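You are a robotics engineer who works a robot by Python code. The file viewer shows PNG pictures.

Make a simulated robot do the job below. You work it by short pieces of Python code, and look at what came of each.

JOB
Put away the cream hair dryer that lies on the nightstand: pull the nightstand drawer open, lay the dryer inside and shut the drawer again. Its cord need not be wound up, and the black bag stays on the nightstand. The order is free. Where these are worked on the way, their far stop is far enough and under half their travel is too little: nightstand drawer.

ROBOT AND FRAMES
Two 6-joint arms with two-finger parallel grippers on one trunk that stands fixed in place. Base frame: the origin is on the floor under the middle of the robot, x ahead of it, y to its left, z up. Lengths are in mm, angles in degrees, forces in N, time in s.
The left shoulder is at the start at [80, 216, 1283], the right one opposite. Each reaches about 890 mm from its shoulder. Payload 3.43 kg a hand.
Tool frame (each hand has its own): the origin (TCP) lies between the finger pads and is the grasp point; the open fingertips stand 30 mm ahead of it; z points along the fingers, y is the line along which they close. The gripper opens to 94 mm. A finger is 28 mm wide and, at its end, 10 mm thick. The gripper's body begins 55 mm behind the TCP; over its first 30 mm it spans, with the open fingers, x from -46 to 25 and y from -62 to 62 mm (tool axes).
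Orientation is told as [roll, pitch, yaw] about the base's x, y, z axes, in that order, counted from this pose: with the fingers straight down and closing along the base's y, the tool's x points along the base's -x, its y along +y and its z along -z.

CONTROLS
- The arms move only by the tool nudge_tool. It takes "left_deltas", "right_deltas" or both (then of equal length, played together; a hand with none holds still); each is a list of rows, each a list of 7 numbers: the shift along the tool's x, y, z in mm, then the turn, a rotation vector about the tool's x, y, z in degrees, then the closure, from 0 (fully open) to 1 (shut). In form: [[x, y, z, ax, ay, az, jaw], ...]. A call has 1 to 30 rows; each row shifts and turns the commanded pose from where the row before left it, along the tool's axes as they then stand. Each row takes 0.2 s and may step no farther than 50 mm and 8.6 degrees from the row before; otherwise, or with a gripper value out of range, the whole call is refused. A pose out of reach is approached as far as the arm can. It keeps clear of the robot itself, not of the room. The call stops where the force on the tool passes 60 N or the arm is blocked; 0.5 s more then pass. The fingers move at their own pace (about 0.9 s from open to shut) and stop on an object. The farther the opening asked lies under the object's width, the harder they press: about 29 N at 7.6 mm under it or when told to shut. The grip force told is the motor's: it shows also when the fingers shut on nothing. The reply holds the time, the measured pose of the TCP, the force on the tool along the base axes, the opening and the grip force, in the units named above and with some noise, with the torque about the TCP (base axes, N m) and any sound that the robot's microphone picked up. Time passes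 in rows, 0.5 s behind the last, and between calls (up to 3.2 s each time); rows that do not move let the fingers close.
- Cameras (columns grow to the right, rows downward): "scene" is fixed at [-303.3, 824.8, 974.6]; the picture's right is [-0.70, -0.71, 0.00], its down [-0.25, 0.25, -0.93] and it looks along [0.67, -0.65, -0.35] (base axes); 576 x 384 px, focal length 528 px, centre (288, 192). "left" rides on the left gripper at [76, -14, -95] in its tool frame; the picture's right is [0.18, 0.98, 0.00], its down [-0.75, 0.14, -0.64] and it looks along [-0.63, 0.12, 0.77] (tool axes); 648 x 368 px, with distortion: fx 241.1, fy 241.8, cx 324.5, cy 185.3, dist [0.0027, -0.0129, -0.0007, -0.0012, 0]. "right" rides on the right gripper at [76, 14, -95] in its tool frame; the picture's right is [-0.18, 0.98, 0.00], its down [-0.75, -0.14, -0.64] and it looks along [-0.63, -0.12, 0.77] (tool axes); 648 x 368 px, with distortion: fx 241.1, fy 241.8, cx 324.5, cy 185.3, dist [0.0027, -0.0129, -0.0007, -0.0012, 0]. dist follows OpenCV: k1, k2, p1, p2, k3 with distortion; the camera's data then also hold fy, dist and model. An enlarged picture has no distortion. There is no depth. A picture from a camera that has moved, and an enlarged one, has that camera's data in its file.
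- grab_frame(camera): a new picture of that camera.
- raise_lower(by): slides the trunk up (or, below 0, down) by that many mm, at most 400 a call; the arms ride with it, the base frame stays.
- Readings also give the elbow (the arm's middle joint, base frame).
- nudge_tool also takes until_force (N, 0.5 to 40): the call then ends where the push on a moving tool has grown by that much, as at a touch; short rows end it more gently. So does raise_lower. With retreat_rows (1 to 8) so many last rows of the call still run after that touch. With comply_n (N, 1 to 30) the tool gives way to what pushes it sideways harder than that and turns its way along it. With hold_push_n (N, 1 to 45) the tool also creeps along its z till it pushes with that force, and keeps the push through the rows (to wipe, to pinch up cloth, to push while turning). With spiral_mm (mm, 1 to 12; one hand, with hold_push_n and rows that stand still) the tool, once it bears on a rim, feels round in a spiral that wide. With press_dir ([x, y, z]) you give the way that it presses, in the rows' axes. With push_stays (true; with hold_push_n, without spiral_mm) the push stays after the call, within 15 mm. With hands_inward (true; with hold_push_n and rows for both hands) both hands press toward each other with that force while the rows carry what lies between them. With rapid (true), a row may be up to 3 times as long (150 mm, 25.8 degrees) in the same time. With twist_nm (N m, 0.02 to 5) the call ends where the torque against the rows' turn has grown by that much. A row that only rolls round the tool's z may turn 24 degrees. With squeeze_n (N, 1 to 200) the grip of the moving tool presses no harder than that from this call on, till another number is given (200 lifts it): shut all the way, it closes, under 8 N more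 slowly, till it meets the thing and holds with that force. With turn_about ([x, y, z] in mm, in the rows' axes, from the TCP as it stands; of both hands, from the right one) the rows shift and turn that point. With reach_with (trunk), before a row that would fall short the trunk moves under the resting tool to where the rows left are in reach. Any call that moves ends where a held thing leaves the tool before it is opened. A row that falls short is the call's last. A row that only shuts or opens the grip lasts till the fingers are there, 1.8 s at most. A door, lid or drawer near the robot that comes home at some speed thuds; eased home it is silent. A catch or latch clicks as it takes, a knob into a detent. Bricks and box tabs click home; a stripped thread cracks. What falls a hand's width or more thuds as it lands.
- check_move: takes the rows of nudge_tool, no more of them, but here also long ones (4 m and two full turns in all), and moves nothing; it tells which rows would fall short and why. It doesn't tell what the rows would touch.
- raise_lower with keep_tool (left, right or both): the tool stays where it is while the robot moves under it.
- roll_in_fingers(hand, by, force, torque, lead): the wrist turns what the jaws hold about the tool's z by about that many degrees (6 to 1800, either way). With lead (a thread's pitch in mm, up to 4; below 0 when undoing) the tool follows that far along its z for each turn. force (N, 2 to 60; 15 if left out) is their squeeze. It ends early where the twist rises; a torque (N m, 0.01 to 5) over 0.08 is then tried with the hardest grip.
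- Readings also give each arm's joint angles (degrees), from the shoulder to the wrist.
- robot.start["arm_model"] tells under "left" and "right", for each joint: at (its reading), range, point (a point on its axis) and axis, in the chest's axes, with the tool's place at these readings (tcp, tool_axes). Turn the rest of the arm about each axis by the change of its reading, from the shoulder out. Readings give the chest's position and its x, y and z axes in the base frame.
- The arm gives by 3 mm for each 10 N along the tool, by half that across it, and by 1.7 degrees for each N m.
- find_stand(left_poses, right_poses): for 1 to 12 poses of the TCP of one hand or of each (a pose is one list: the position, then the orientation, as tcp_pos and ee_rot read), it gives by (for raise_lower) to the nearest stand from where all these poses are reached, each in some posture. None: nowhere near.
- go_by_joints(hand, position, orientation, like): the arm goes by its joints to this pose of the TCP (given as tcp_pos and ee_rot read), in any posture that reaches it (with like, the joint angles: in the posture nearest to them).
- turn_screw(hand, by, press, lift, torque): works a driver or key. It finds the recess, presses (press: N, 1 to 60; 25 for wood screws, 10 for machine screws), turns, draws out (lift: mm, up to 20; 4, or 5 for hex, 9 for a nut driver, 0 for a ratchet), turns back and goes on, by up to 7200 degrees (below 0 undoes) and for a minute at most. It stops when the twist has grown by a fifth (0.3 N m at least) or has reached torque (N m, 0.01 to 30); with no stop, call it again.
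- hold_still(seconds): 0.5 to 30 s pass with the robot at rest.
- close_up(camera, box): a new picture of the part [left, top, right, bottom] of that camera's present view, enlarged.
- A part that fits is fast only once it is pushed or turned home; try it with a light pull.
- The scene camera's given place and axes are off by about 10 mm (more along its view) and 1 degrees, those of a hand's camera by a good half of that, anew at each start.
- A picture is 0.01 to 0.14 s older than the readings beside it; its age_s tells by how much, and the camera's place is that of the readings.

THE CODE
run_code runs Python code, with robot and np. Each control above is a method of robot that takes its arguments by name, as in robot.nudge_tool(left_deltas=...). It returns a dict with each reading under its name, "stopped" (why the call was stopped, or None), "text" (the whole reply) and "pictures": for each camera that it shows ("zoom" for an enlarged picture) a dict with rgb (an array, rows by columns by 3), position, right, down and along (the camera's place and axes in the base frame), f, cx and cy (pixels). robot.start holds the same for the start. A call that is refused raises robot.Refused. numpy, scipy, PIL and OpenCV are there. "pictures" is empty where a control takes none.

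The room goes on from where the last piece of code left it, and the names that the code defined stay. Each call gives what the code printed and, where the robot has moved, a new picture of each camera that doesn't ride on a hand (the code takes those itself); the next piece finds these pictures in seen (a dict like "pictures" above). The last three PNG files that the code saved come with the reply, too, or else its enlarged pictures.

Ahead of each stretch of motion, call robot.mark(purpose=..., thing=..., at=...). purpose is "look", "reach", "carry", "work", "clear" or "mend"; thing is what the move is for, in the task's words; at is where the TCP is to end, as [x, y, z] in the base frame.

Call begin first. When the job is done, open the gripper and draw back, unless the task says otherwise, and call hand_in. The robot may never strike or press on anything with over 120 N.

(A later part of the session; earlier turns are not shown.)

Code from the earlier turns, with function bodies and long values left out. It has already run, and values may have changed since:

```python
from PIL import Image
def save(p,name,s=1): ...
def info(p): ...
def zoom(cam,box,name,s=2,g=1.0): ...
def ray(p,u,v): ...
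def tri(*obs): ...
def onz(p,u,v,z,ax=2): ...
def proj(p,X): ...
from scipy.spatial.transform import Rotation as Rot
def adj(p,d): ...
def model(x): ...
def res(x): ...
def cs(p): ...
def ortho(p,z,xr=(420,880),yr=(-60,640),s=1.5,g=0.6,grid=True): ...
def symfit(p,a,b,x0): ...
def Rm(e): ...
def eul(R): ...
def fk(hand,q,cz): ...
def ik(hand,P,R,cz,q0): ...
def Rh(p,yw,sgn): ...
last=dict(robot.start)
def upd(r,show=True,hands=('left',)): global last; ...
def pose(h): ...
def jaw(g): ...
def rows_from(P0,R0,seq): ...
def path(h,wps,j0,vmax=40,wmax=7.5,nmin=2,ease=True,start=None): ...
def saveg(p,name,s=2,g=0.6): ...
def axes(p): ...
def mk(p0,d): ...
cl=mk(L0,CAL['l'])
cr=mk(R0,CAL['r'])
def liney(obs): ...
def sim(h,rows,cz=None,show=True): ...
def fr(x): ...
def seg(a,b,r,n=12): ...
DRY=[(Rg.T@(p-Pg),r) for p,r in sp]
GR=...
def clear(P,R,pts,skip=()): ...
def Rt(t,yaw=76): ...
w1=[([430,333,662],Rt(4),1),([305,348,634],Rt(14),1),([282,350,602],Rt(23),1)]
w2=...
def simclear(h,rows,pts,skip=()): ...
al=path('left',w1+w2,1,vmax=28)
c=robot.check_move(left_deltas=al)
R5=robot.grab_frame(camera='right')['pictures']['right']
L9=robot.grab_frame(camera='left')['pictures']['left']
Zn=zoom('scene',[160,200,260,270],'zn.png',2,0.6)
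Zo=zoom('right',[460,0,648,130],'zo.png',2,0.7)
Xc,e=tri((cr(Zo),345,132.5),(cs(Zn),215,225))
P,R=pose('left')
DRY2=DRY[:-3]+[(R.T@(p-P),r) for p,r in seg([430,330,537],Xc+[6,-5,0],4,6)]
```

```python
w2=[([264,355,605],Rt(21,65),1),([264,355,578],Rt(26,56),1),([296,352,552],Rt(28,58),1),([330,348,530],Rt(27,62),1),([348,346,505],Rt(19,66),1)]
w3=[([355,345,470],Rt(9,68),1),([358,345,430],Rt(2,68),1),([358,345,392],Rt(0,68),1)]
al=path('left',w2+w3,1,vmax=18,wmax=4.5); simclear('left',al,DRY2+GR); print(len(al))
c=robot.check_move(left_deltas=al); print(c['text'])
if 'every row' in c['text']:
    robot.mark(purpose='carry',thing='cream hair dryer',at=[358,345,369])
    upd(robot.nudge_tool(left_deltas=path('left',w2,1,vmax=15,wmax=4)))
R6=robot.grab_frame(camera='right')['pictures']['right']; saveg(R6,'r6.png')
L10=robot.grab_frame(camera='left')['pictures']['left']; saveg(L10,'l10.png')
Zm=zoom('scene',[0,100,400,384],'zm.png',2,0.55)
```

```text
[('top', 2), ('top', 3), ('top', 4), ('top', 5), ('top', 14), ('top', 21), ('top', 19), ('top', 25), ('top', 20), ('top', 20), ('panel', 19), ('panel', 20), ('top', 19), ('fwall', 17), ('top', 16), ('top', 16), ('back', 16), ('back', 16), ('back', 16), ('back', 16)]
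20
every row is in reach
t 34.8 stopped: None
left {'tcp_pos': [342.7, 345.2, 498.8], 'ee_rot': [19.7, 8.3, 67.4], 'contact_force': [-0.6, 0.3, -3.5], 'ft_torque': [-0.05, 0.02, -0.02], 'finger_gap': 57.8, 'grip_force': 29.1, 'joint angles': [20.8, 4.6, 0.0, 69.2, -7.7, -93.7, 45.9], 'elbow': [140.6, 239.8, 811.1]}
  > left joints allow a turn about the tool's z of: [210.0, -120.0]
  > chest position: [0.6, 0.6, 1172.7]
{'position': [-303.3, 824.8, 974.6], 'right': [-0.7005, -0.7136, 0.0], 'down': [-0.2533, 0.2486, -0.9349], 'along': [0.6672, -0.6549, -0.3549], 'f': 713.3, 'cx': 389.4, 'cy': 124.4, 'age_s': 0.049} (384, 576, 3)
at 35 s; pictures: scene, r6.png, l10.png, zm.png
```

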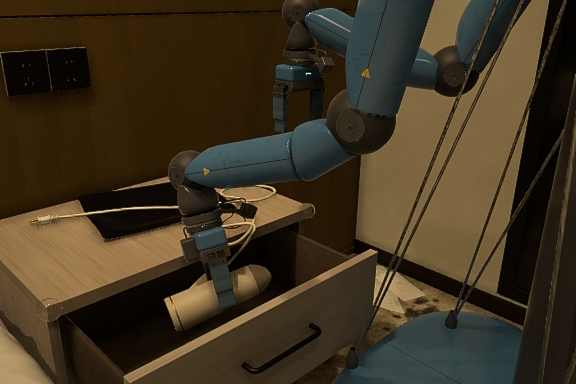

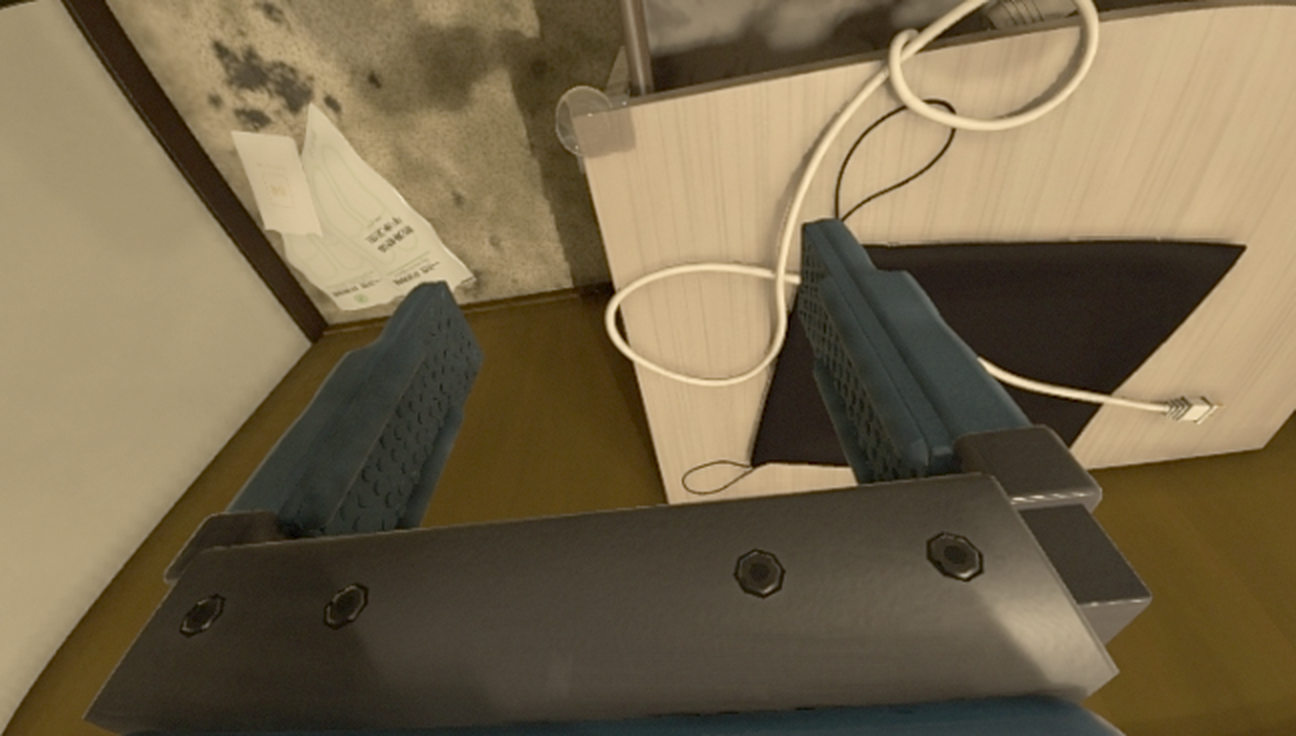

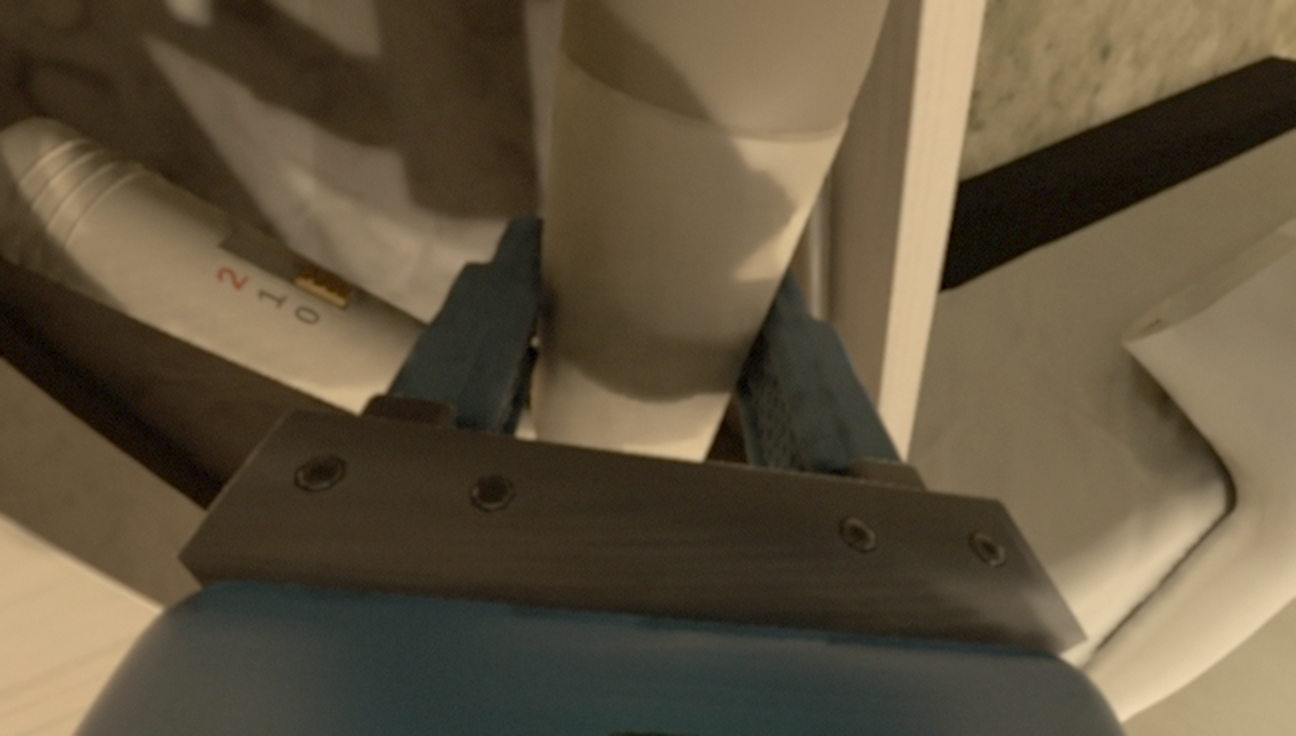

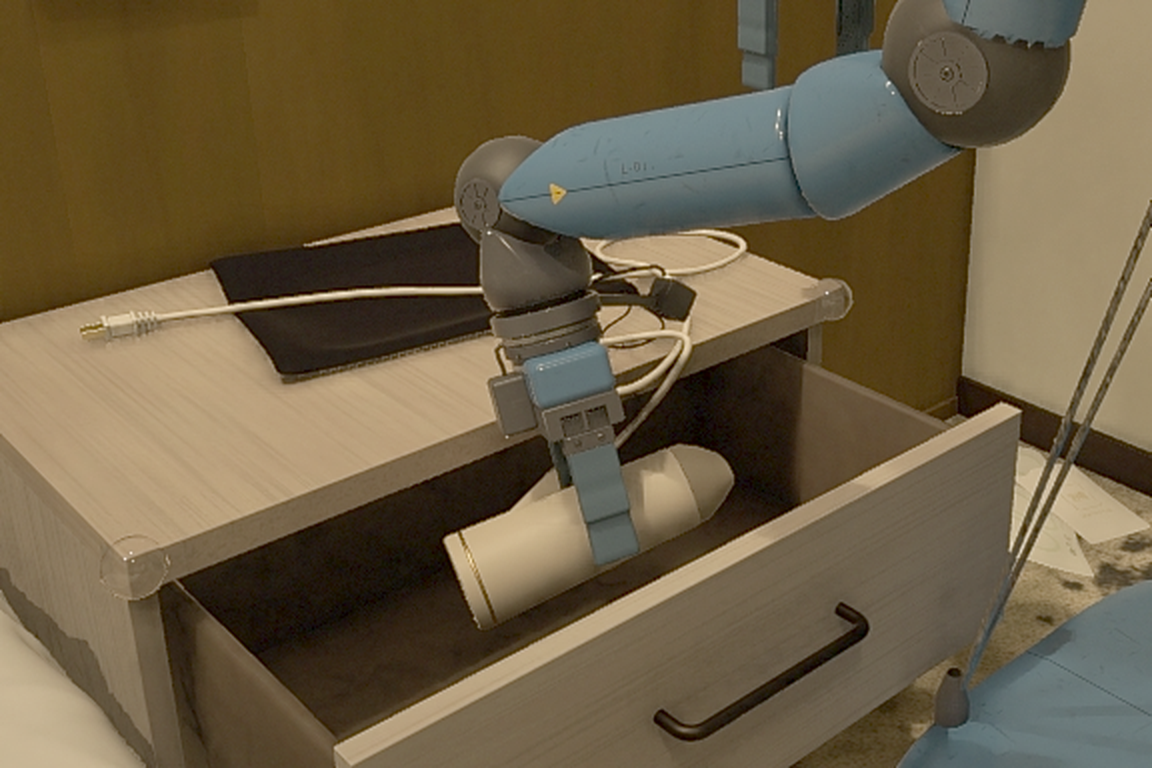

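```python
w3=[([355,338,468],Rt(9,66),1),([360,330,430],Rt(2,66),1),([360,325,392],Rt(0,66),1)]
al=path('left',w3,1,vmax=16,wmax=4); simclear('left',al,DRY2+GR)
c=robot.check_move(left_deltas=al+[[0,0,30,0,0,0,1]]); print(c['text'])
if 'every row' in c['text']:
    robot.mark(purpose='carry',thing='cream hair dryer',at=[360,325,369])
    r=upd(robot.nudge_tool(left_deltas=al))
    if r['stopped'] is None and r['left_contact_force'][2]<-2:
        upd(robot.nudge_tool(left_deltas=[[0,0,3,0,0,0,1]]*11,until_force=3.5))
R7=robot.grab_frame(camera='right')['pictures']['right']; saveg(R7,'r7.png')
L11=robot.grab_frame(camera='left')['pictures']['left']; saveg(L11,'l11.png')
Zm=zoom('scene',[0,100,400,384],'zm.png',2,0.55)
```

```text
[('fwall', 15), ('fwall', 13), ('fwall', 13), ('fwall', 16), ('top', 15), ('top', 15), ('top', 17), ('back', 17), ('back', 17), ('back', 17)]
every row is in reach
t 37.0 stopped: None
left {'tcp_pos': [360.8, 326.3, 393.7], 'ee_rot': [-0.5, 0.5, 65.8], 'contact_force': [-0.2, 0.0, 0.6], 'ft_torque': [-0.54, -0.22, -0.04], 'finger_gap': 57.6, 'grip_force': 29.4, 'joint angles': [21.9, 4.6, 0.0, 49.5, 0.9, -54.1, 43.4], 'elbow': [141.3, 242.3, 818.7]}
  > left joints allow a turn about the tool's z of: [210.0, -120.0]
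  > chest position: [0.4, 0.4, 1172.8]
{'position': [-303.3, 824.8, 974.6], 'right': [-0.7005, -0.7136, 0.0], 'down': [-0.2533, 0.2486, -0.9349], 'along': [0.6672, -0.6549, -0.3549], 'f': 713.3, 'cx': 389.4, 'cy': 124.4, 'age_s': 0.043} (384, 576, 3)
at 37 s; pictures: scene, r7.png, l11.png, zm.png
```

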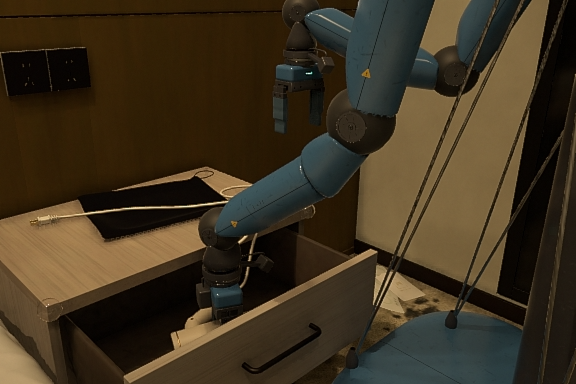

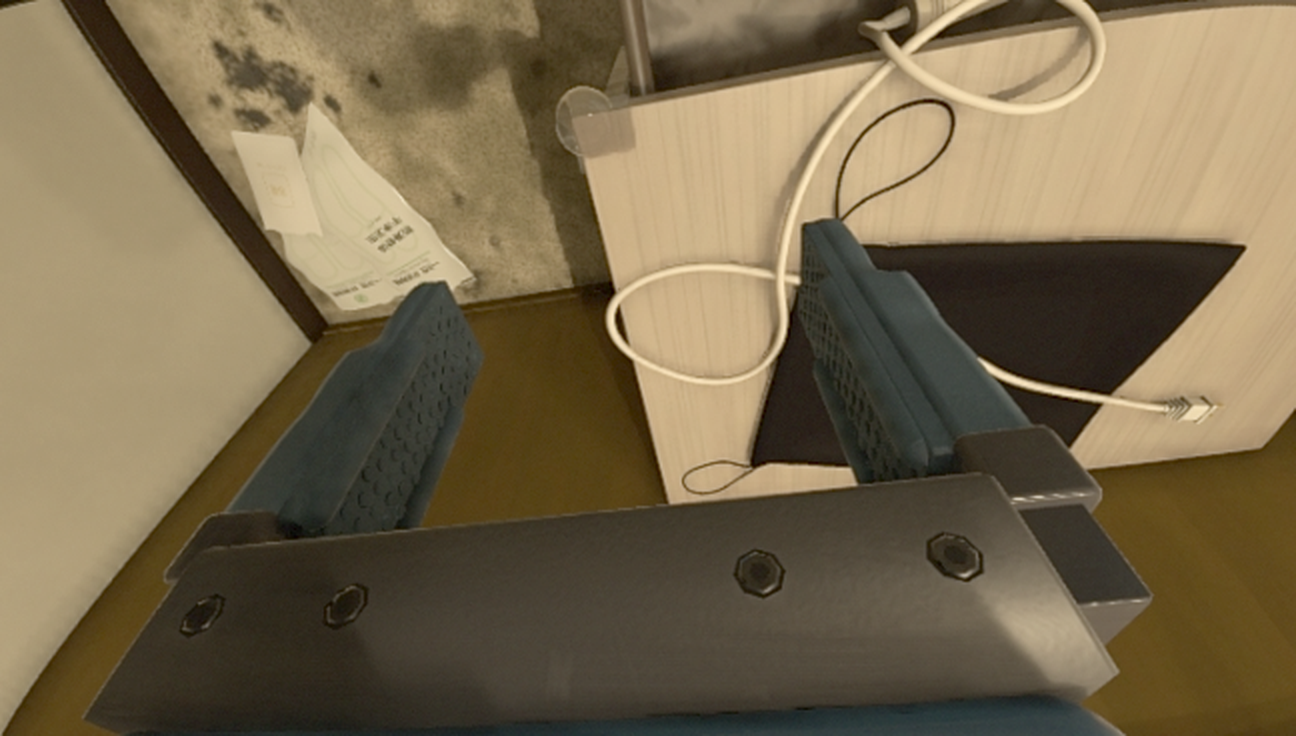

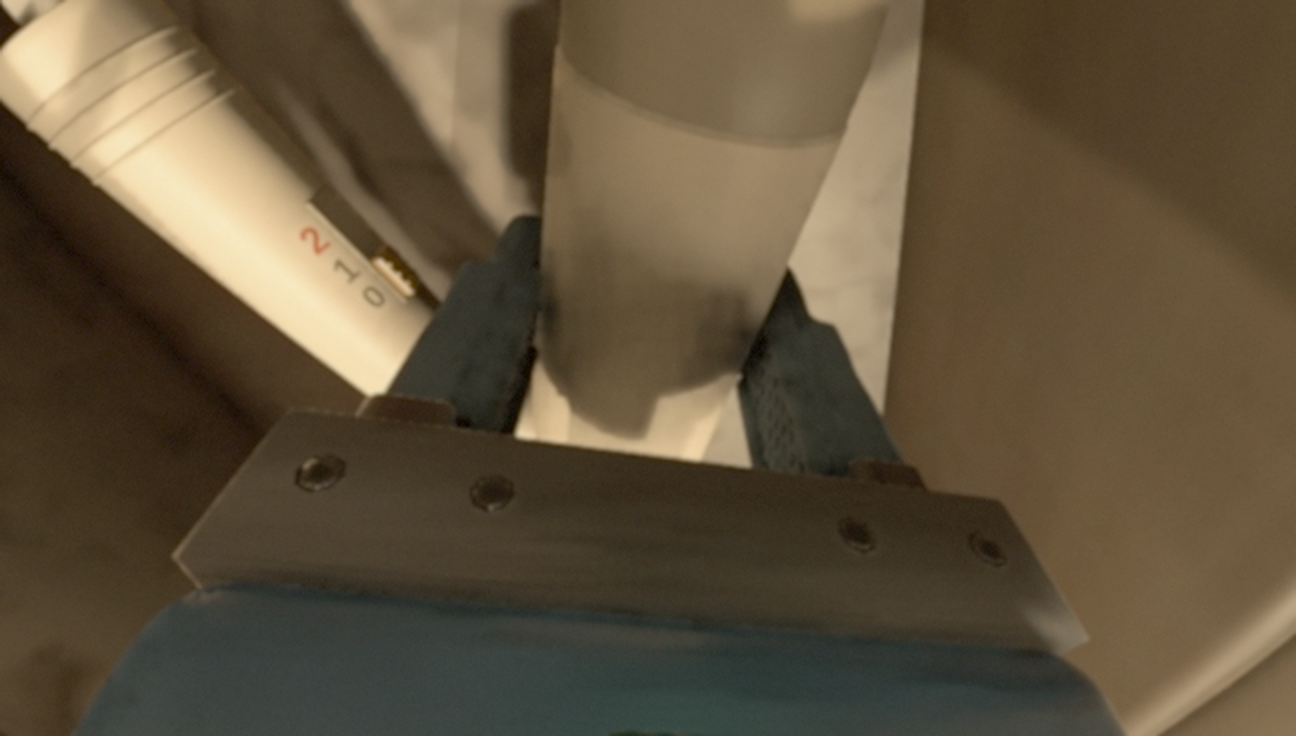

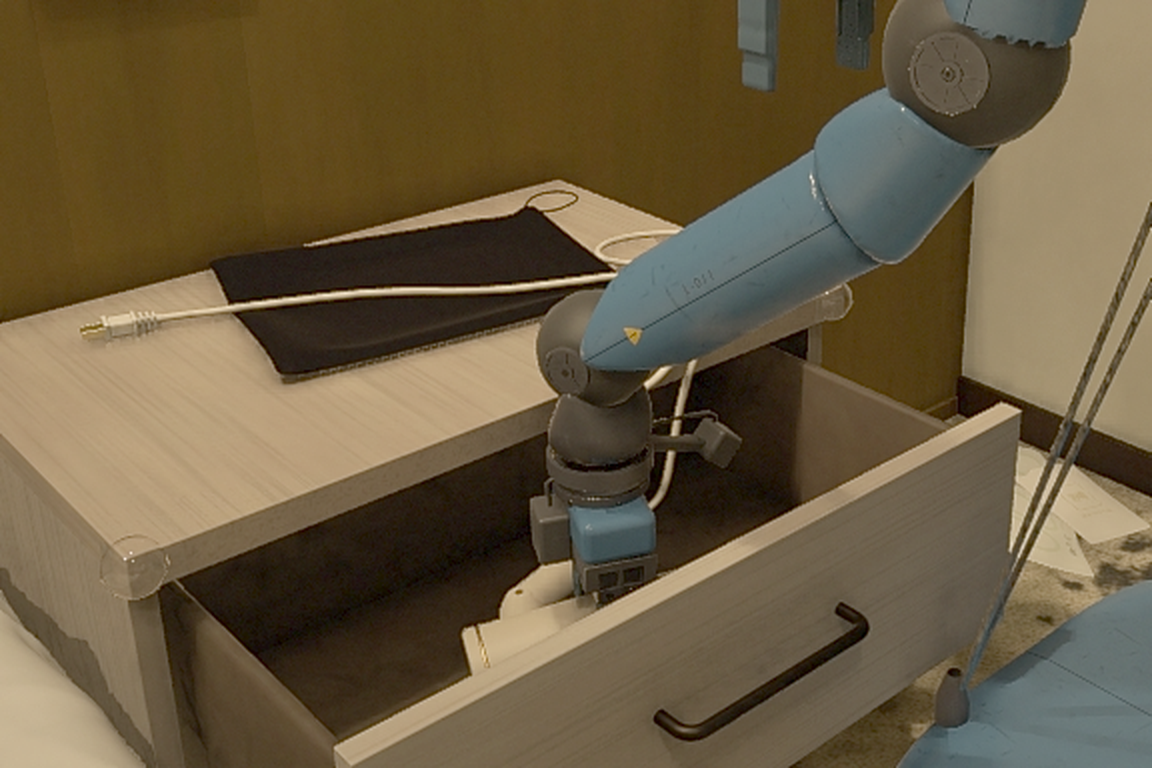

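```python
Zo=zoom('right',[390,0,570,100],'zo.png',2,0.7)
Zn=zoom('scene',[170,225,300,355],'zn.png',2,0.5)
Zl=zoom('left',[100,50,300,220],'zl.png',2,0.6)
print('handle end',tri((cr(R7),910/2,16/2),(cl(L11),25/2,15/2)))
print('screw',onz(cs(Zm),519/2,592/2,397))
print('crossing',onz(cr(R7),897/2,55/2,528))
print('floor edge',liney([(cl(L11),920,20),(cl(L11),888,400),(cl(L10),527,50),(cl(L9),507,60),(cl(L9),533,190)]), onz(cl(L11),460,10,274,0),onz(cl(L11),444,200,274,0))
```

```text
{'position': [382.8, 52.5, 833.2], 'right': [0.1851, 0.9827, 0.0002], 'down': [0.7541, -0.1423, 0.641], 'along': [0.63, -0.1186, -0.7675], 'f': 823.4, 'cx': -224.0, 'cy': 658.2, 'age_s': 0.025} (372, 648, 3)
{'position': [-303.3, 824.8, 974.6], 'right': [-0.7005, -0.7136, 0.0], 'down': [-0.2533, 0.2486, -0.9349], 'along': [0.6672, -0.6549, -0.3549], 'f': 1558.2, 'cx': 444.6, 'cy': -97.5, 'age_s': 0.043} (384, 576, 3)
{'position': [342.9, 252.5, 488.8], 'right': [-0.9722, 0.2341, -0.0074], 'down': [0.1764, 0.7524, 0.6345], 'along': [0.1541, 0.6156, -0.7728], 'f': 523.5, 'cx': 596.9, 'cy': 296.2, 'age_s': 0.053} (372, 648, 3)
handle end (array([445.7, 234.1, 395.6]), [1.9, 1.9])
screw [422.5 354.3 397. ]
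crossing [444.6 176.7 528. ]
floor edge (array([294.19, 368.51]), array([ -1.3 ,  -2.71,  35.61, -16.21, -15.56])) [274.  282.  323.2] [274.  425.2 328.1]
at 37 s; pictures: zo.png, zn.png, zl.png
```

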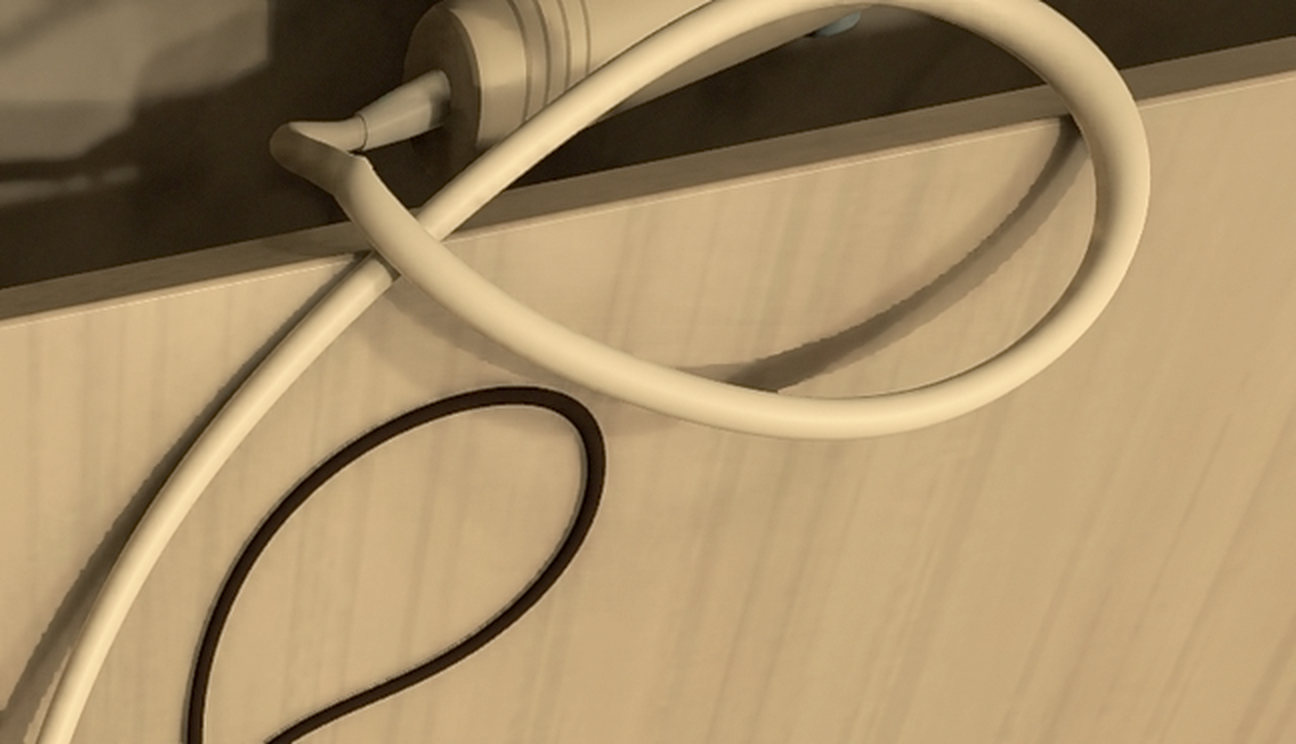

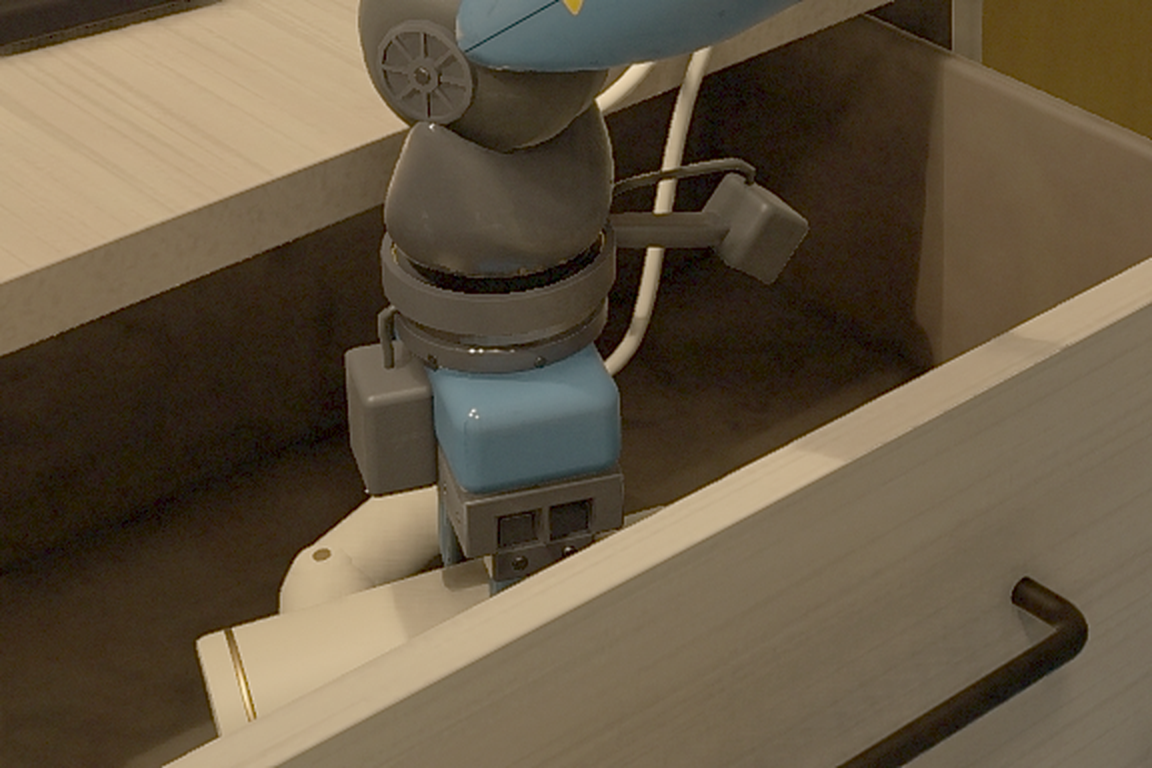

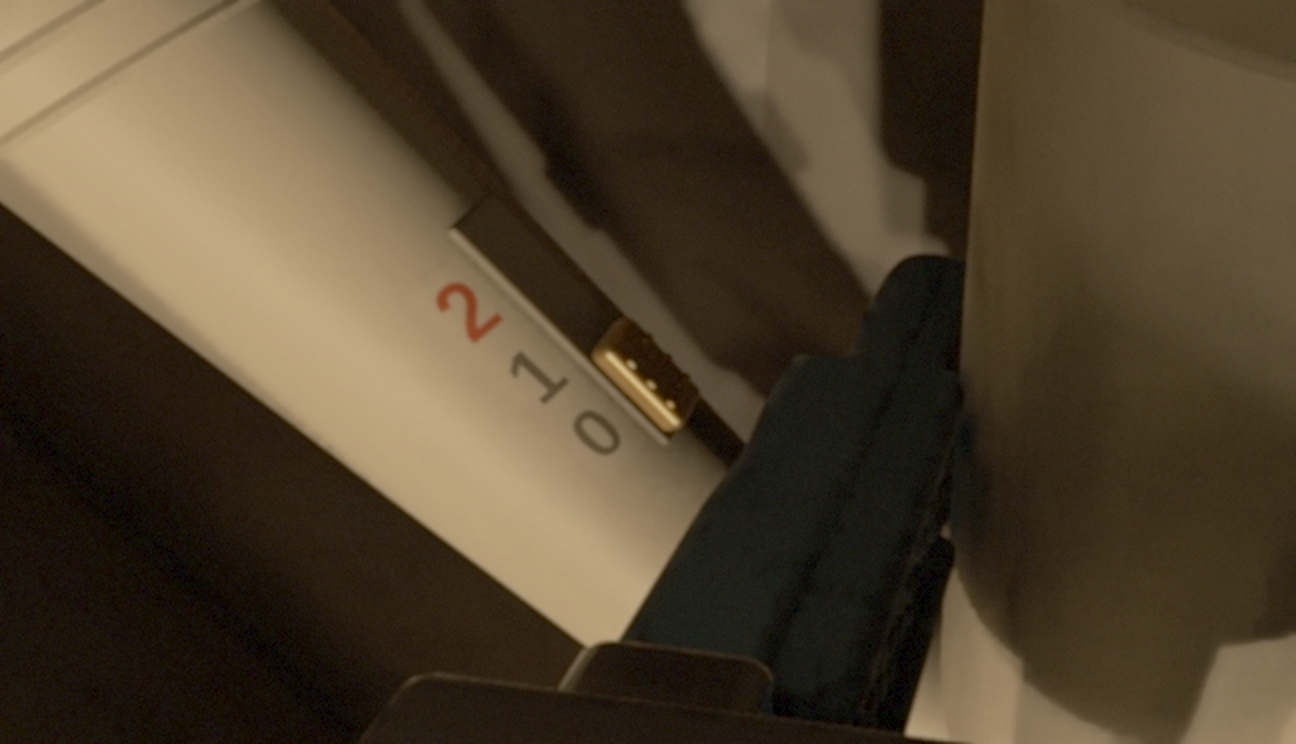

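```python
Zo=zoom('right',[290,10,530,210],'zo.png',2,0.7)
Image.fromarray(ortho(cr(Zo),525,xr=(420,700),yr=(-40,300),s=3)).save('o4.png')
for u,v in [(870,85),(850,107),(830,135),(812,165),(798,200),(787,240),(783,272)]: print(onz(cr(R7),u/2,v/2,525))
qR=robot.start['right_joint angles']
for cz in (1120,1080,1050):
    print(cz)
    for P,R in [([495,143,553],Rm([0,0,-22])),([495,143,610],Rm([0,0,-22])),([410,150,570],Rm([0,0,-30])),([360,200,680],Rm([0,0,-80])),([360,200,440],Rm([0,0,-80]))]:
        q,e=ik('right',np.array(P),R,cz,qR); print('  R',P,q.round(),round(e,1),fk('right',q,cz)[2][3].round())
    for P,R in [([690,300,562],Rm([0,0,57])),([675,282,562],Rm([0,0,52])),([675,282,620],Rm([0,0,52])),([360,325,369],Rm([0,0,66])),([360,325,580],Rm([0,0,66])),([360,380,680],Rm([0,0,80]))]:
        q,e=ik('left',np.array(P),R,cz,last['left_joint angles']); print('  L',P,q.round(),round(e,1),fk('left',q,cz)[2][3].round())
```

```text
{'position': [382.8, 52.5, 833.2], 'right': [0.1851, 0.9827, 0.0002], 'down': [0.7541, -0.1423, 0.641], 'along': [0.63, -0.1186, -0.7675], 'f': 442.0, 'cx': 163.1, 'cy': 326.2, 'age_s': 0.025} (372, 648, 3)
[457.3 165.2 525. ]
[466.6 155.2 525. ]
[479.6 145.  525. ]
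[495.  135.3 525. ]
[515.2 127.3 525. ]
[541.3 120.6 525. ]
[565. 118. 525.]
1120
  R [495, 143, 553] [-41.  36.   0.  45.   0. -80.  63.] 0.0 [263. -58. 848.]
  R [495, 143, 610] [-41.  33.   0.  59.   0. -93.  63.] 0.0 [254. -65. 838.]
  R [410, 150, 570] [-48.  23.   0.  69.   0. -92.  78.] 0.0 [196. -87. 800.]
  R [360, 200, 680] [ -56.   26.    0.   85.    0. -110.  136.] 0.0 [186. -58. 810.]
  R [360, 200, 440] [-56.  40.   0.  12.   0. -52. 136.] 5.2 [227.   3. 869.]
  L [690, 300, 562] [  8.  54.   0.  12.   0. -62.  49.] 18.4 [391. 259. 935.]
  L [675, 282, 562] [  6.  53.   0.  12.   0. -64.  46.] 7.9 [391. 250. 934.]
  L [675, 282, 620] [  6.  46.   0.  38.   0. -84.  46.] 0.0 [365. 247. 896.]
  L [360, 325, 369] [ 21.   0.   0.  61.   0. -61.  45.] 0.0 [116. 230. 758.]
  L [360, 325, 580] [  21.   -9.    0.  110.    0. -102.   45.] 0.0 [ 63. 209. 756.]
  L [360, 380, 680] [  30.   -3.    0.  122.    0. -115.   50.] 13.7 [ 93. 223. 756.]
1080
  R [495, 143, 553] [-41.  34.   0.  56.   0. -89.  63.] 0.0 [255. -64. 799.]
  R [495, 143, 610] [ -41.   33.    0.   67.    0. -100.   63.] 0.0 [253. -66. 797.]
  R [410, 150, 570] [-48.  23.   0.  77.   0. -99.  78.] 0.0 [196. -87. 760.]
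  R [360, 200, 680] [ -56.   27.    0.   89.    0. -115.  136.] 5.5 [190. -52. 774.]
  R [360, 200, 440] [-56.  30.   0.  40.   0. -71. 136.] 0.0 [200. -38. 786.]
  L [690, 300, 562] [  8.  57.   0.  12.   0. -68.  49.] 4.9 [401. 260. 914.]
  L [675, 282, 562] [  6.  48.   0.  30.   0. -78.  46.] 0.0 [373. 248. 867.]
  L [675, 282, 620] [  6.  44.   0.  48.   0. -93.  46.] 0.0 [358. 247. 847.]
  L [360, 325, 369] [ 21.  -4.   0.  74.   0. -70.  45.] 0.0 [ 93. 221. 716.]
  L [360, 325, 580] [  21.   -8.    0.  117.    0. -109.   45.] 0.0 [ 69. 211. 716.]
  L [360, 380, 680] [  30.   -4.    0.  129.    0. -115.   50.] 33.0 [ 87. 220. 716.]
1050
  R [495, 143, 553] [-41.  33.   0.  62.   0. -95.  63.] 0.0 [253. -66. 767.]
  R [495, 143, 610] [ -41.   34.    0.   71.    0. -105.   63.] 0.0 [256. -64. 770.]
  R [410, 150, 570] [ -48.   23.    0.   81.    0. -105.   78.] 0.0 [198. -85. 731.]
  R [360, 200, 680] [ -56.   27.    0.   94.    0. -115.  136.] 21.3 [189. -53. 743.]
  R [360, 200, 440] [-56.  27.   0.  52.   0. -79. 136.] 0.0 [190. -52. 744.]
  L [690, 300, 562] [  8.  52.   0.  28.   0. -80.  49.] 0.0 [386. 258. 858.]
  L [675, 282, 562] [  6.  45.   0.  41.   0. -87.  46.] 0.0 [362. 247. 822.]
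  L [675, 282, 620] [  6.  44.   0.  54.   0. -98.  46.] 0.0 [357. 247. 816.]
  L [360, 325, 369] [ 21.  -6.   0.  82.   0. -76.  45.] 0.0 [ 81. 216. 686.]
  L [360, 325, 580] [  21.   -6.    0.  121.    0. -115.   45.] 0.0 [ 77. 214. 686.]
  L [360, 380, 680] [  30.   -5.    0.  134.    0. -115.   50.] 47.3 [ 85. 218. 686.]
at 37 s; pictures: zo.png, o4.png
```

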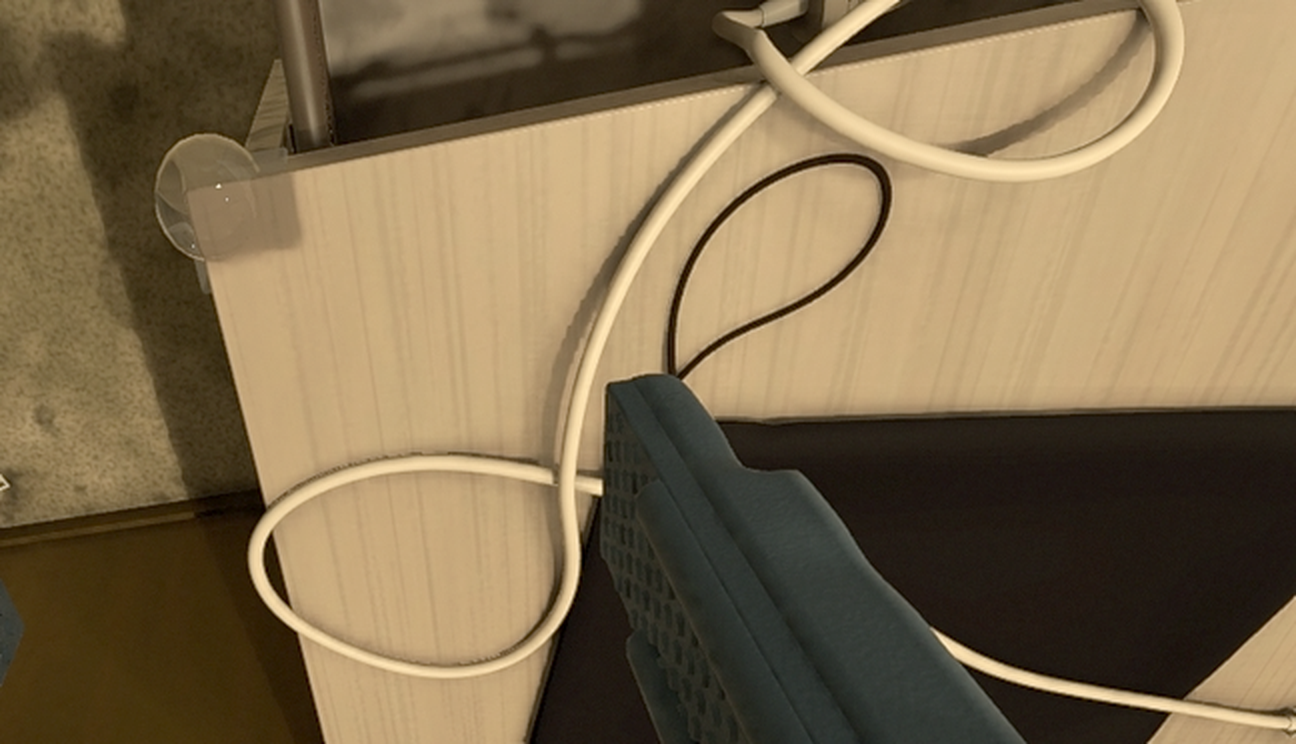

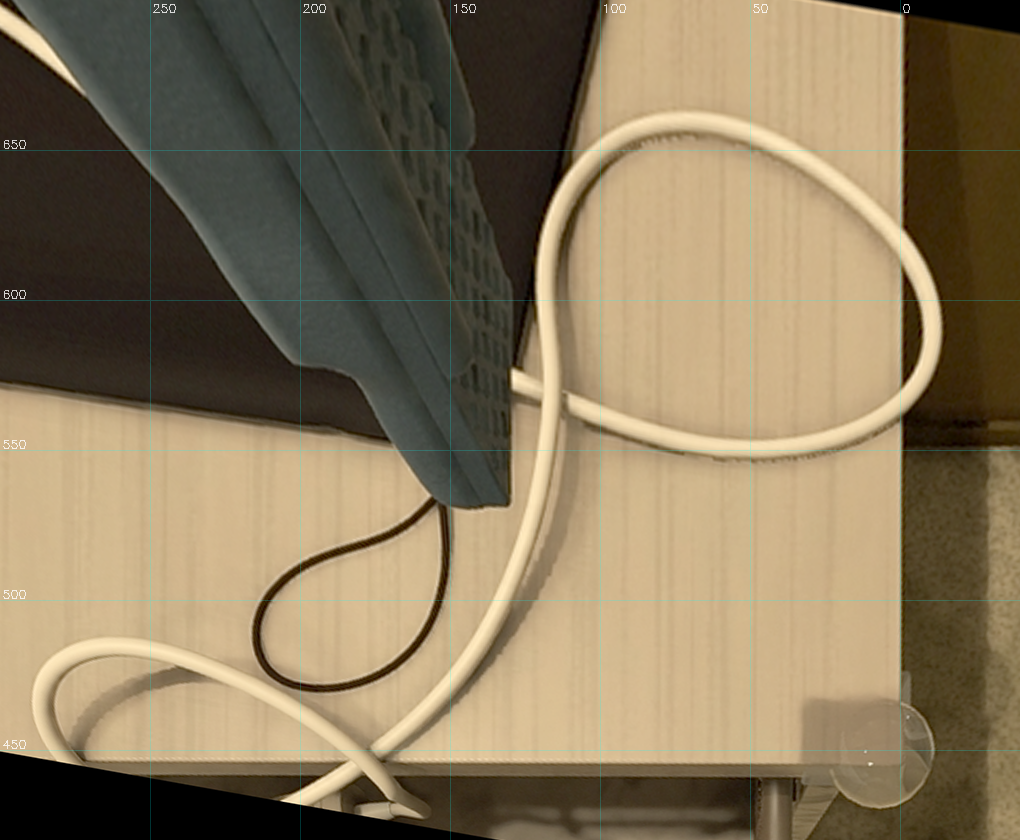

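```python
Zo_prev=Zo
robot.mark(purpose='reach',thing="hair dryer's cord",at=[519,123,556])
r=upd(robot.raise_lower(by=-90,keep_tool='left'),hands=('left','right'))
RA=Rm([0,0,-17])
rows=path('right',[([517,122,600],RA,jaw(24))],0,vmax=22)
c=robot.check_move(right_deltas=rows+[[0,0,48,0,0,0,0.75]]); print(c['text'])
if r['stopped'] is None and 'every row' in c['text']:
    upd(robot.nudge_tool(right_deltas=rows),hands=('left','right'))
R8=robot.grab_frame(camera='right')['pictures']['right']; saveg(R8,'r8.png',2,0.8)
L12=robot.grab_frame(camera='left')['pictures']['left']; saveg(L12,'l12.png')
Image.fromarray(ortho(cr(R8),525,xr=(420,700),yr=(-40,300),s=3)).save('o5.png')
```

```text
t 39.0 stopped: None
left {'tcp_pos': [360.7, 326.1, 393.6], 'ee_rot': [0.2, -0.1, 65.9], 'contact_force': [0.1, -0.2, -3.2], 'ft_torque': [-0.17, 0.05, 0.05], 'finger_gap': 57.4, 'grip_force': 29.0, 'joint angles': [21.2, -4.9, 0.0, 79.3, -0.3, -74.5, 44.8], 'elbow': [84.4, 217.8, 717.9]}
right {'tcp_pos': [459.7, 37.3, 648.9], 'ee_rot': [0.0, 0.0, -0.1], 'contact_force': [-0.2, 0.0, 0.9], 'ft_torque': [-0.02, -0.01, -0.01], 'finger_gap': 93.6, 'grip_force': 0.1, 'joint angles': [-33.7, 19.0, 0.0, 96.1, 0.0, -115.1, 33.7], 'elbow': [208.2, -130.7, 750.6]}
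  > chest position: [0.2, 0.1, 1083.5]
every row is in reach
t 40.8 stopped: None
left {'tcp_pos': [361.1, 325.9, 392.4], 'ee_rot': [0.2, -0.1, 65.9], 'contact_force': [-0.1, -0.9, -3.3], 'ft_torque': [-0.14, 0.05, 0.04], 'finger_gap': 57.4, 'grip_force': 29.0, 'joint angles': [21.2, -4.8, 0.0, 79.2, -0.3, -74.4, 44.8], 'elbow': [84.4, 217.8, 717.9]}
right {'tcp_pos': [516.0, 122.7, 600.2], 'ee_rot': [0.1, 0.0, -16.9], 'contact_force': [0.2, -0.2, 0.5], 'ft_torque': [0.0, 0.05, 0.0], 'finger_gap': 24.5, 'grip_force': 0.0, 'joint angles': [-37.8, 33.6, 0.0, 63.6, 0.1, -97.1, 54.7], 'elbow': [261.6, -73.1, 803.5]}
  > right joints allow a turn about the tool's z of: [110.0, -220.0]
  > chest position: [0.2, 0.1, 1083.5]
at 41 s; pictures: scene, r8.png, l12.png, o5.png
```

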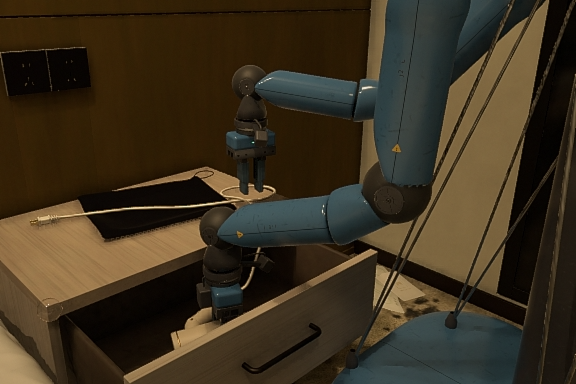

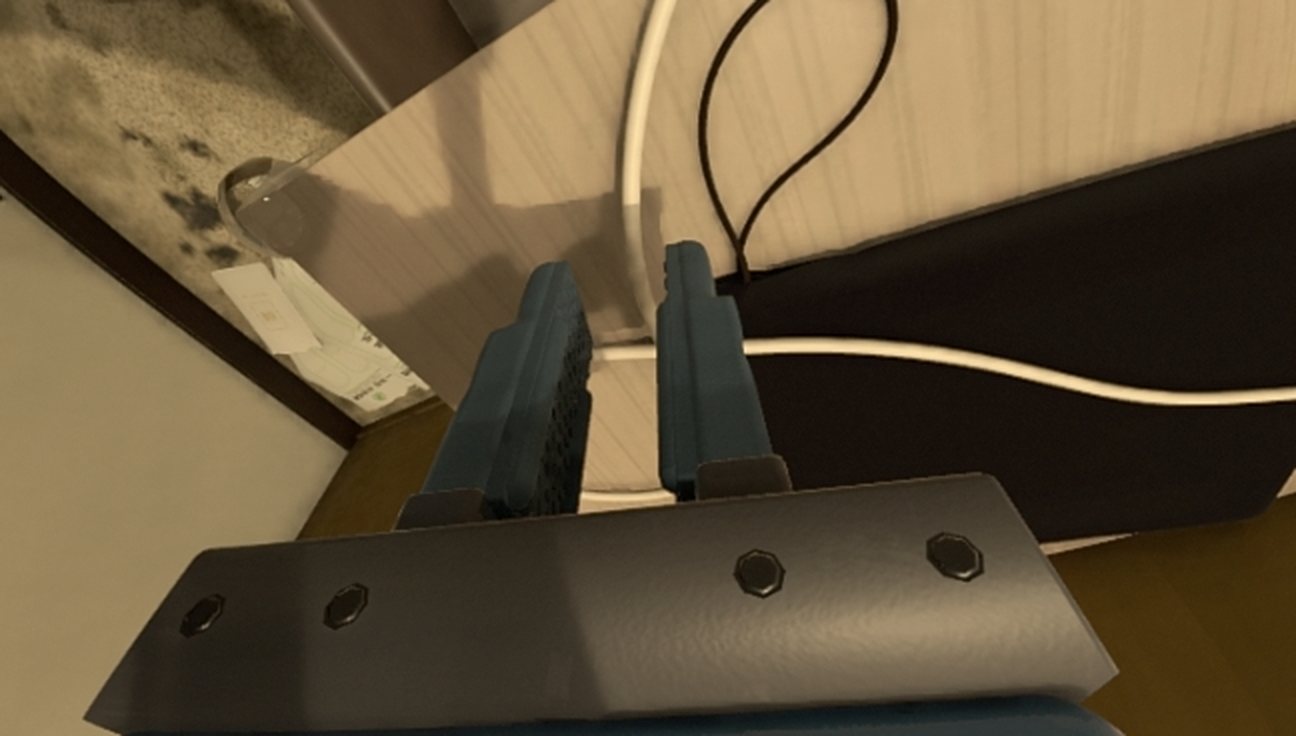

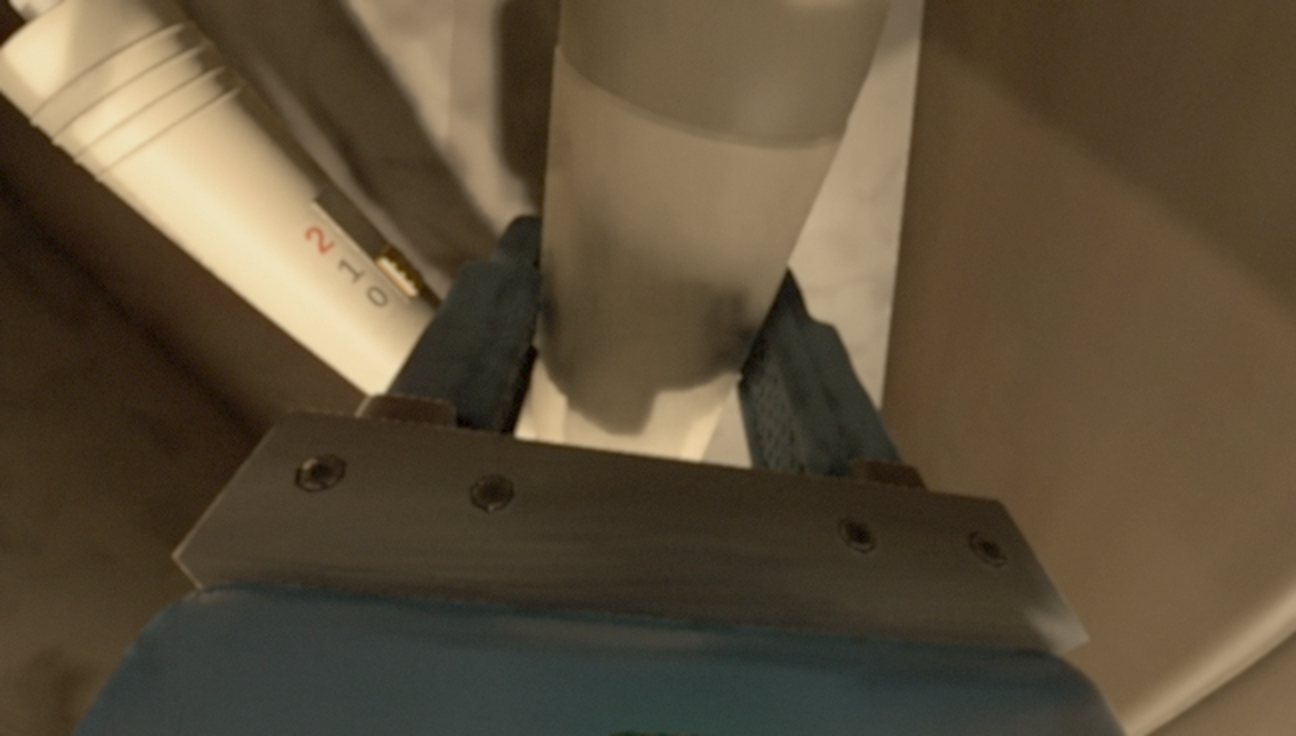

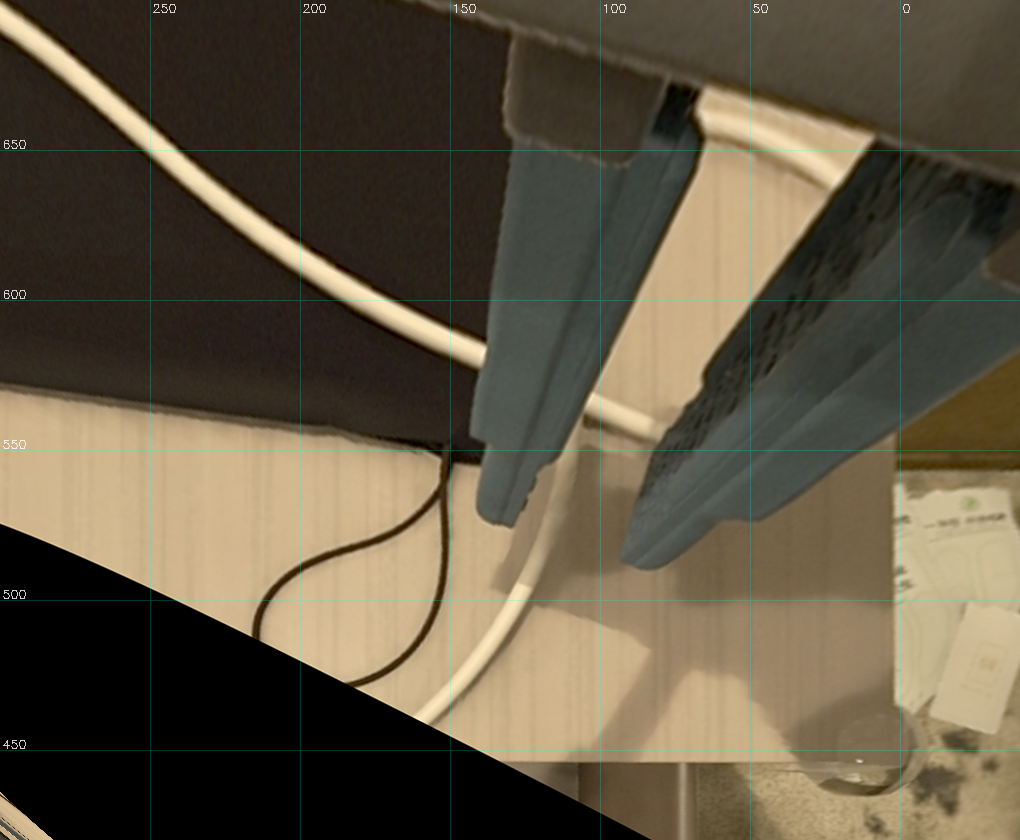

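```python
Zn=zoom('scene',[190,170,310,250],'zn.png',2,0.6)
Zp=zoom('scene',[20,170,230,250],'zp.png',2,0.6)
Zq=zoom('scene',[170,225,300,355],'zq.png',2,0.5)
for u,v in [(645,70),(633,150),(630,210),(638,280)]:
    print((u,v),[(onz(cr(R8),u/2,v/2,z).tolist(),(proj(cs(Zn),onz(cr(R8),u/2,v/2,z))*2).round().tolist()) for z in (525,532,539)])
for u,v in [(900,350),(1050,378),(1150,397),(1230,398),(1290,393)]:
    print((u,v),[(onz(cr(R8),u/2,v/2,z).tolist(),(proj(cs(Zp),onz(cr(R8),u/2,v/2,z))*2).round().tolist()) for z in (528,535,542)])
```

```text
{'position': [-303.3, 824.8, 974.6], 'right': [-0.7005, -0.7136, 0.0], 'down': [-0.2533, 0.2486, -0.9349], 'along': [0.6672, -0.6549, -0.3549], 'f': 2532.1, 'cx': 470.4, 'cy': 105.6, 'age_s': 0.043} (384, 576, 3)
{'position': [-303.3, 824.8, 974.6], 'right': [-0.7005, -0.7136, 0.0], 'down': [-0.2533, 0.2486, -0.9349], 'along': [0.6672, -0.6549, -0.3549], 'f': 1446.9, 'cx': 735.1, 'cy': 142.6, 'age_s': 0.043} (384, 576, 3)
{'position': [-303.3, 824.8, 974.6], 'right': [-0.7005, -0.7136, 0.0], 'down': [-0.2533, 0.2486, -0.9349], 'along': [0.6672, -0.6549, -0.3549], 'f': 1558.2, 'cx': 444.6, 'cy': -97.5, 'age_s': 0.043} (384, 576, 3)
(645, 70) [([471.8, 147.6, 525.0], [633.0, 475.0]), ([470.9, 148.2, 532.0], [633.0, 448.0]), ([470.0, 148.7, 539.0], [634.0, 421.0])]
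(633, 150) [([489.6, 134.1, 525.0], [625.0, 435.0]), ([488.0, 135.2, 532.0], [626.0, 410.0]), ([486.4, 136.3, 539.0], [627.0, 384.0])]
(630, 210) [([506.5, 123.9, 525.0], [610.0, 401.0]), ([504.2, 125.4, 532.0], [611.0, 378.0]), ([501.8, 127.0, 539.0], [612.0, 354.0])]
(638, 280) [([532.0, 113.6, 525.0], [571.0, 358.0]), ([528.6, 115.5, 532.0], [574.0, 337.0]), ([525.1, 117.5, 539.0], [577.0, 315.0])]
(900, 350) [([609.6, 197.6, 528.0], [978.0, 362.0]), ([602.8, 196.0, 535.0], [990.0, 350.0]), ([595.9, 194.4, 542.0], [1003.0, 338.0])]
(1050, 378) [([656.0, 255.1, 528.0], [794.0, 367.0]), ([647.2, 250.9, 535.0], [814.0, 354.0]), ([638.3, 246.8, 542.0], [833.0, 342.0])]
(1150, 397) [([690.8, 298.1, 528.0], [654.0, 370.0]), ([680.4, 292.2, 535.0], [679.0, 357.0]), ([670.0, 286.2, 542.0], [705.0, 345.0])]
(1230, 398) [([710.3, 334.8, 528.0], [547.0, 380.0]), ([699.0, 327.2, 535.0], [577.0, 367.0]), ([687.8, 319.6, 542.0], [607.0, 354.0])]
(1290, 393) [([721.7, 363.8, 528.0], [465.0, 391.0]), ([709.9, 355.0, 535.0], [498.0, 377.0]), ([698.2, 346.1, 542.0], [532.0, 364.0])]
at 41 s; pictures: zn.png, zp.png, zq.png
```

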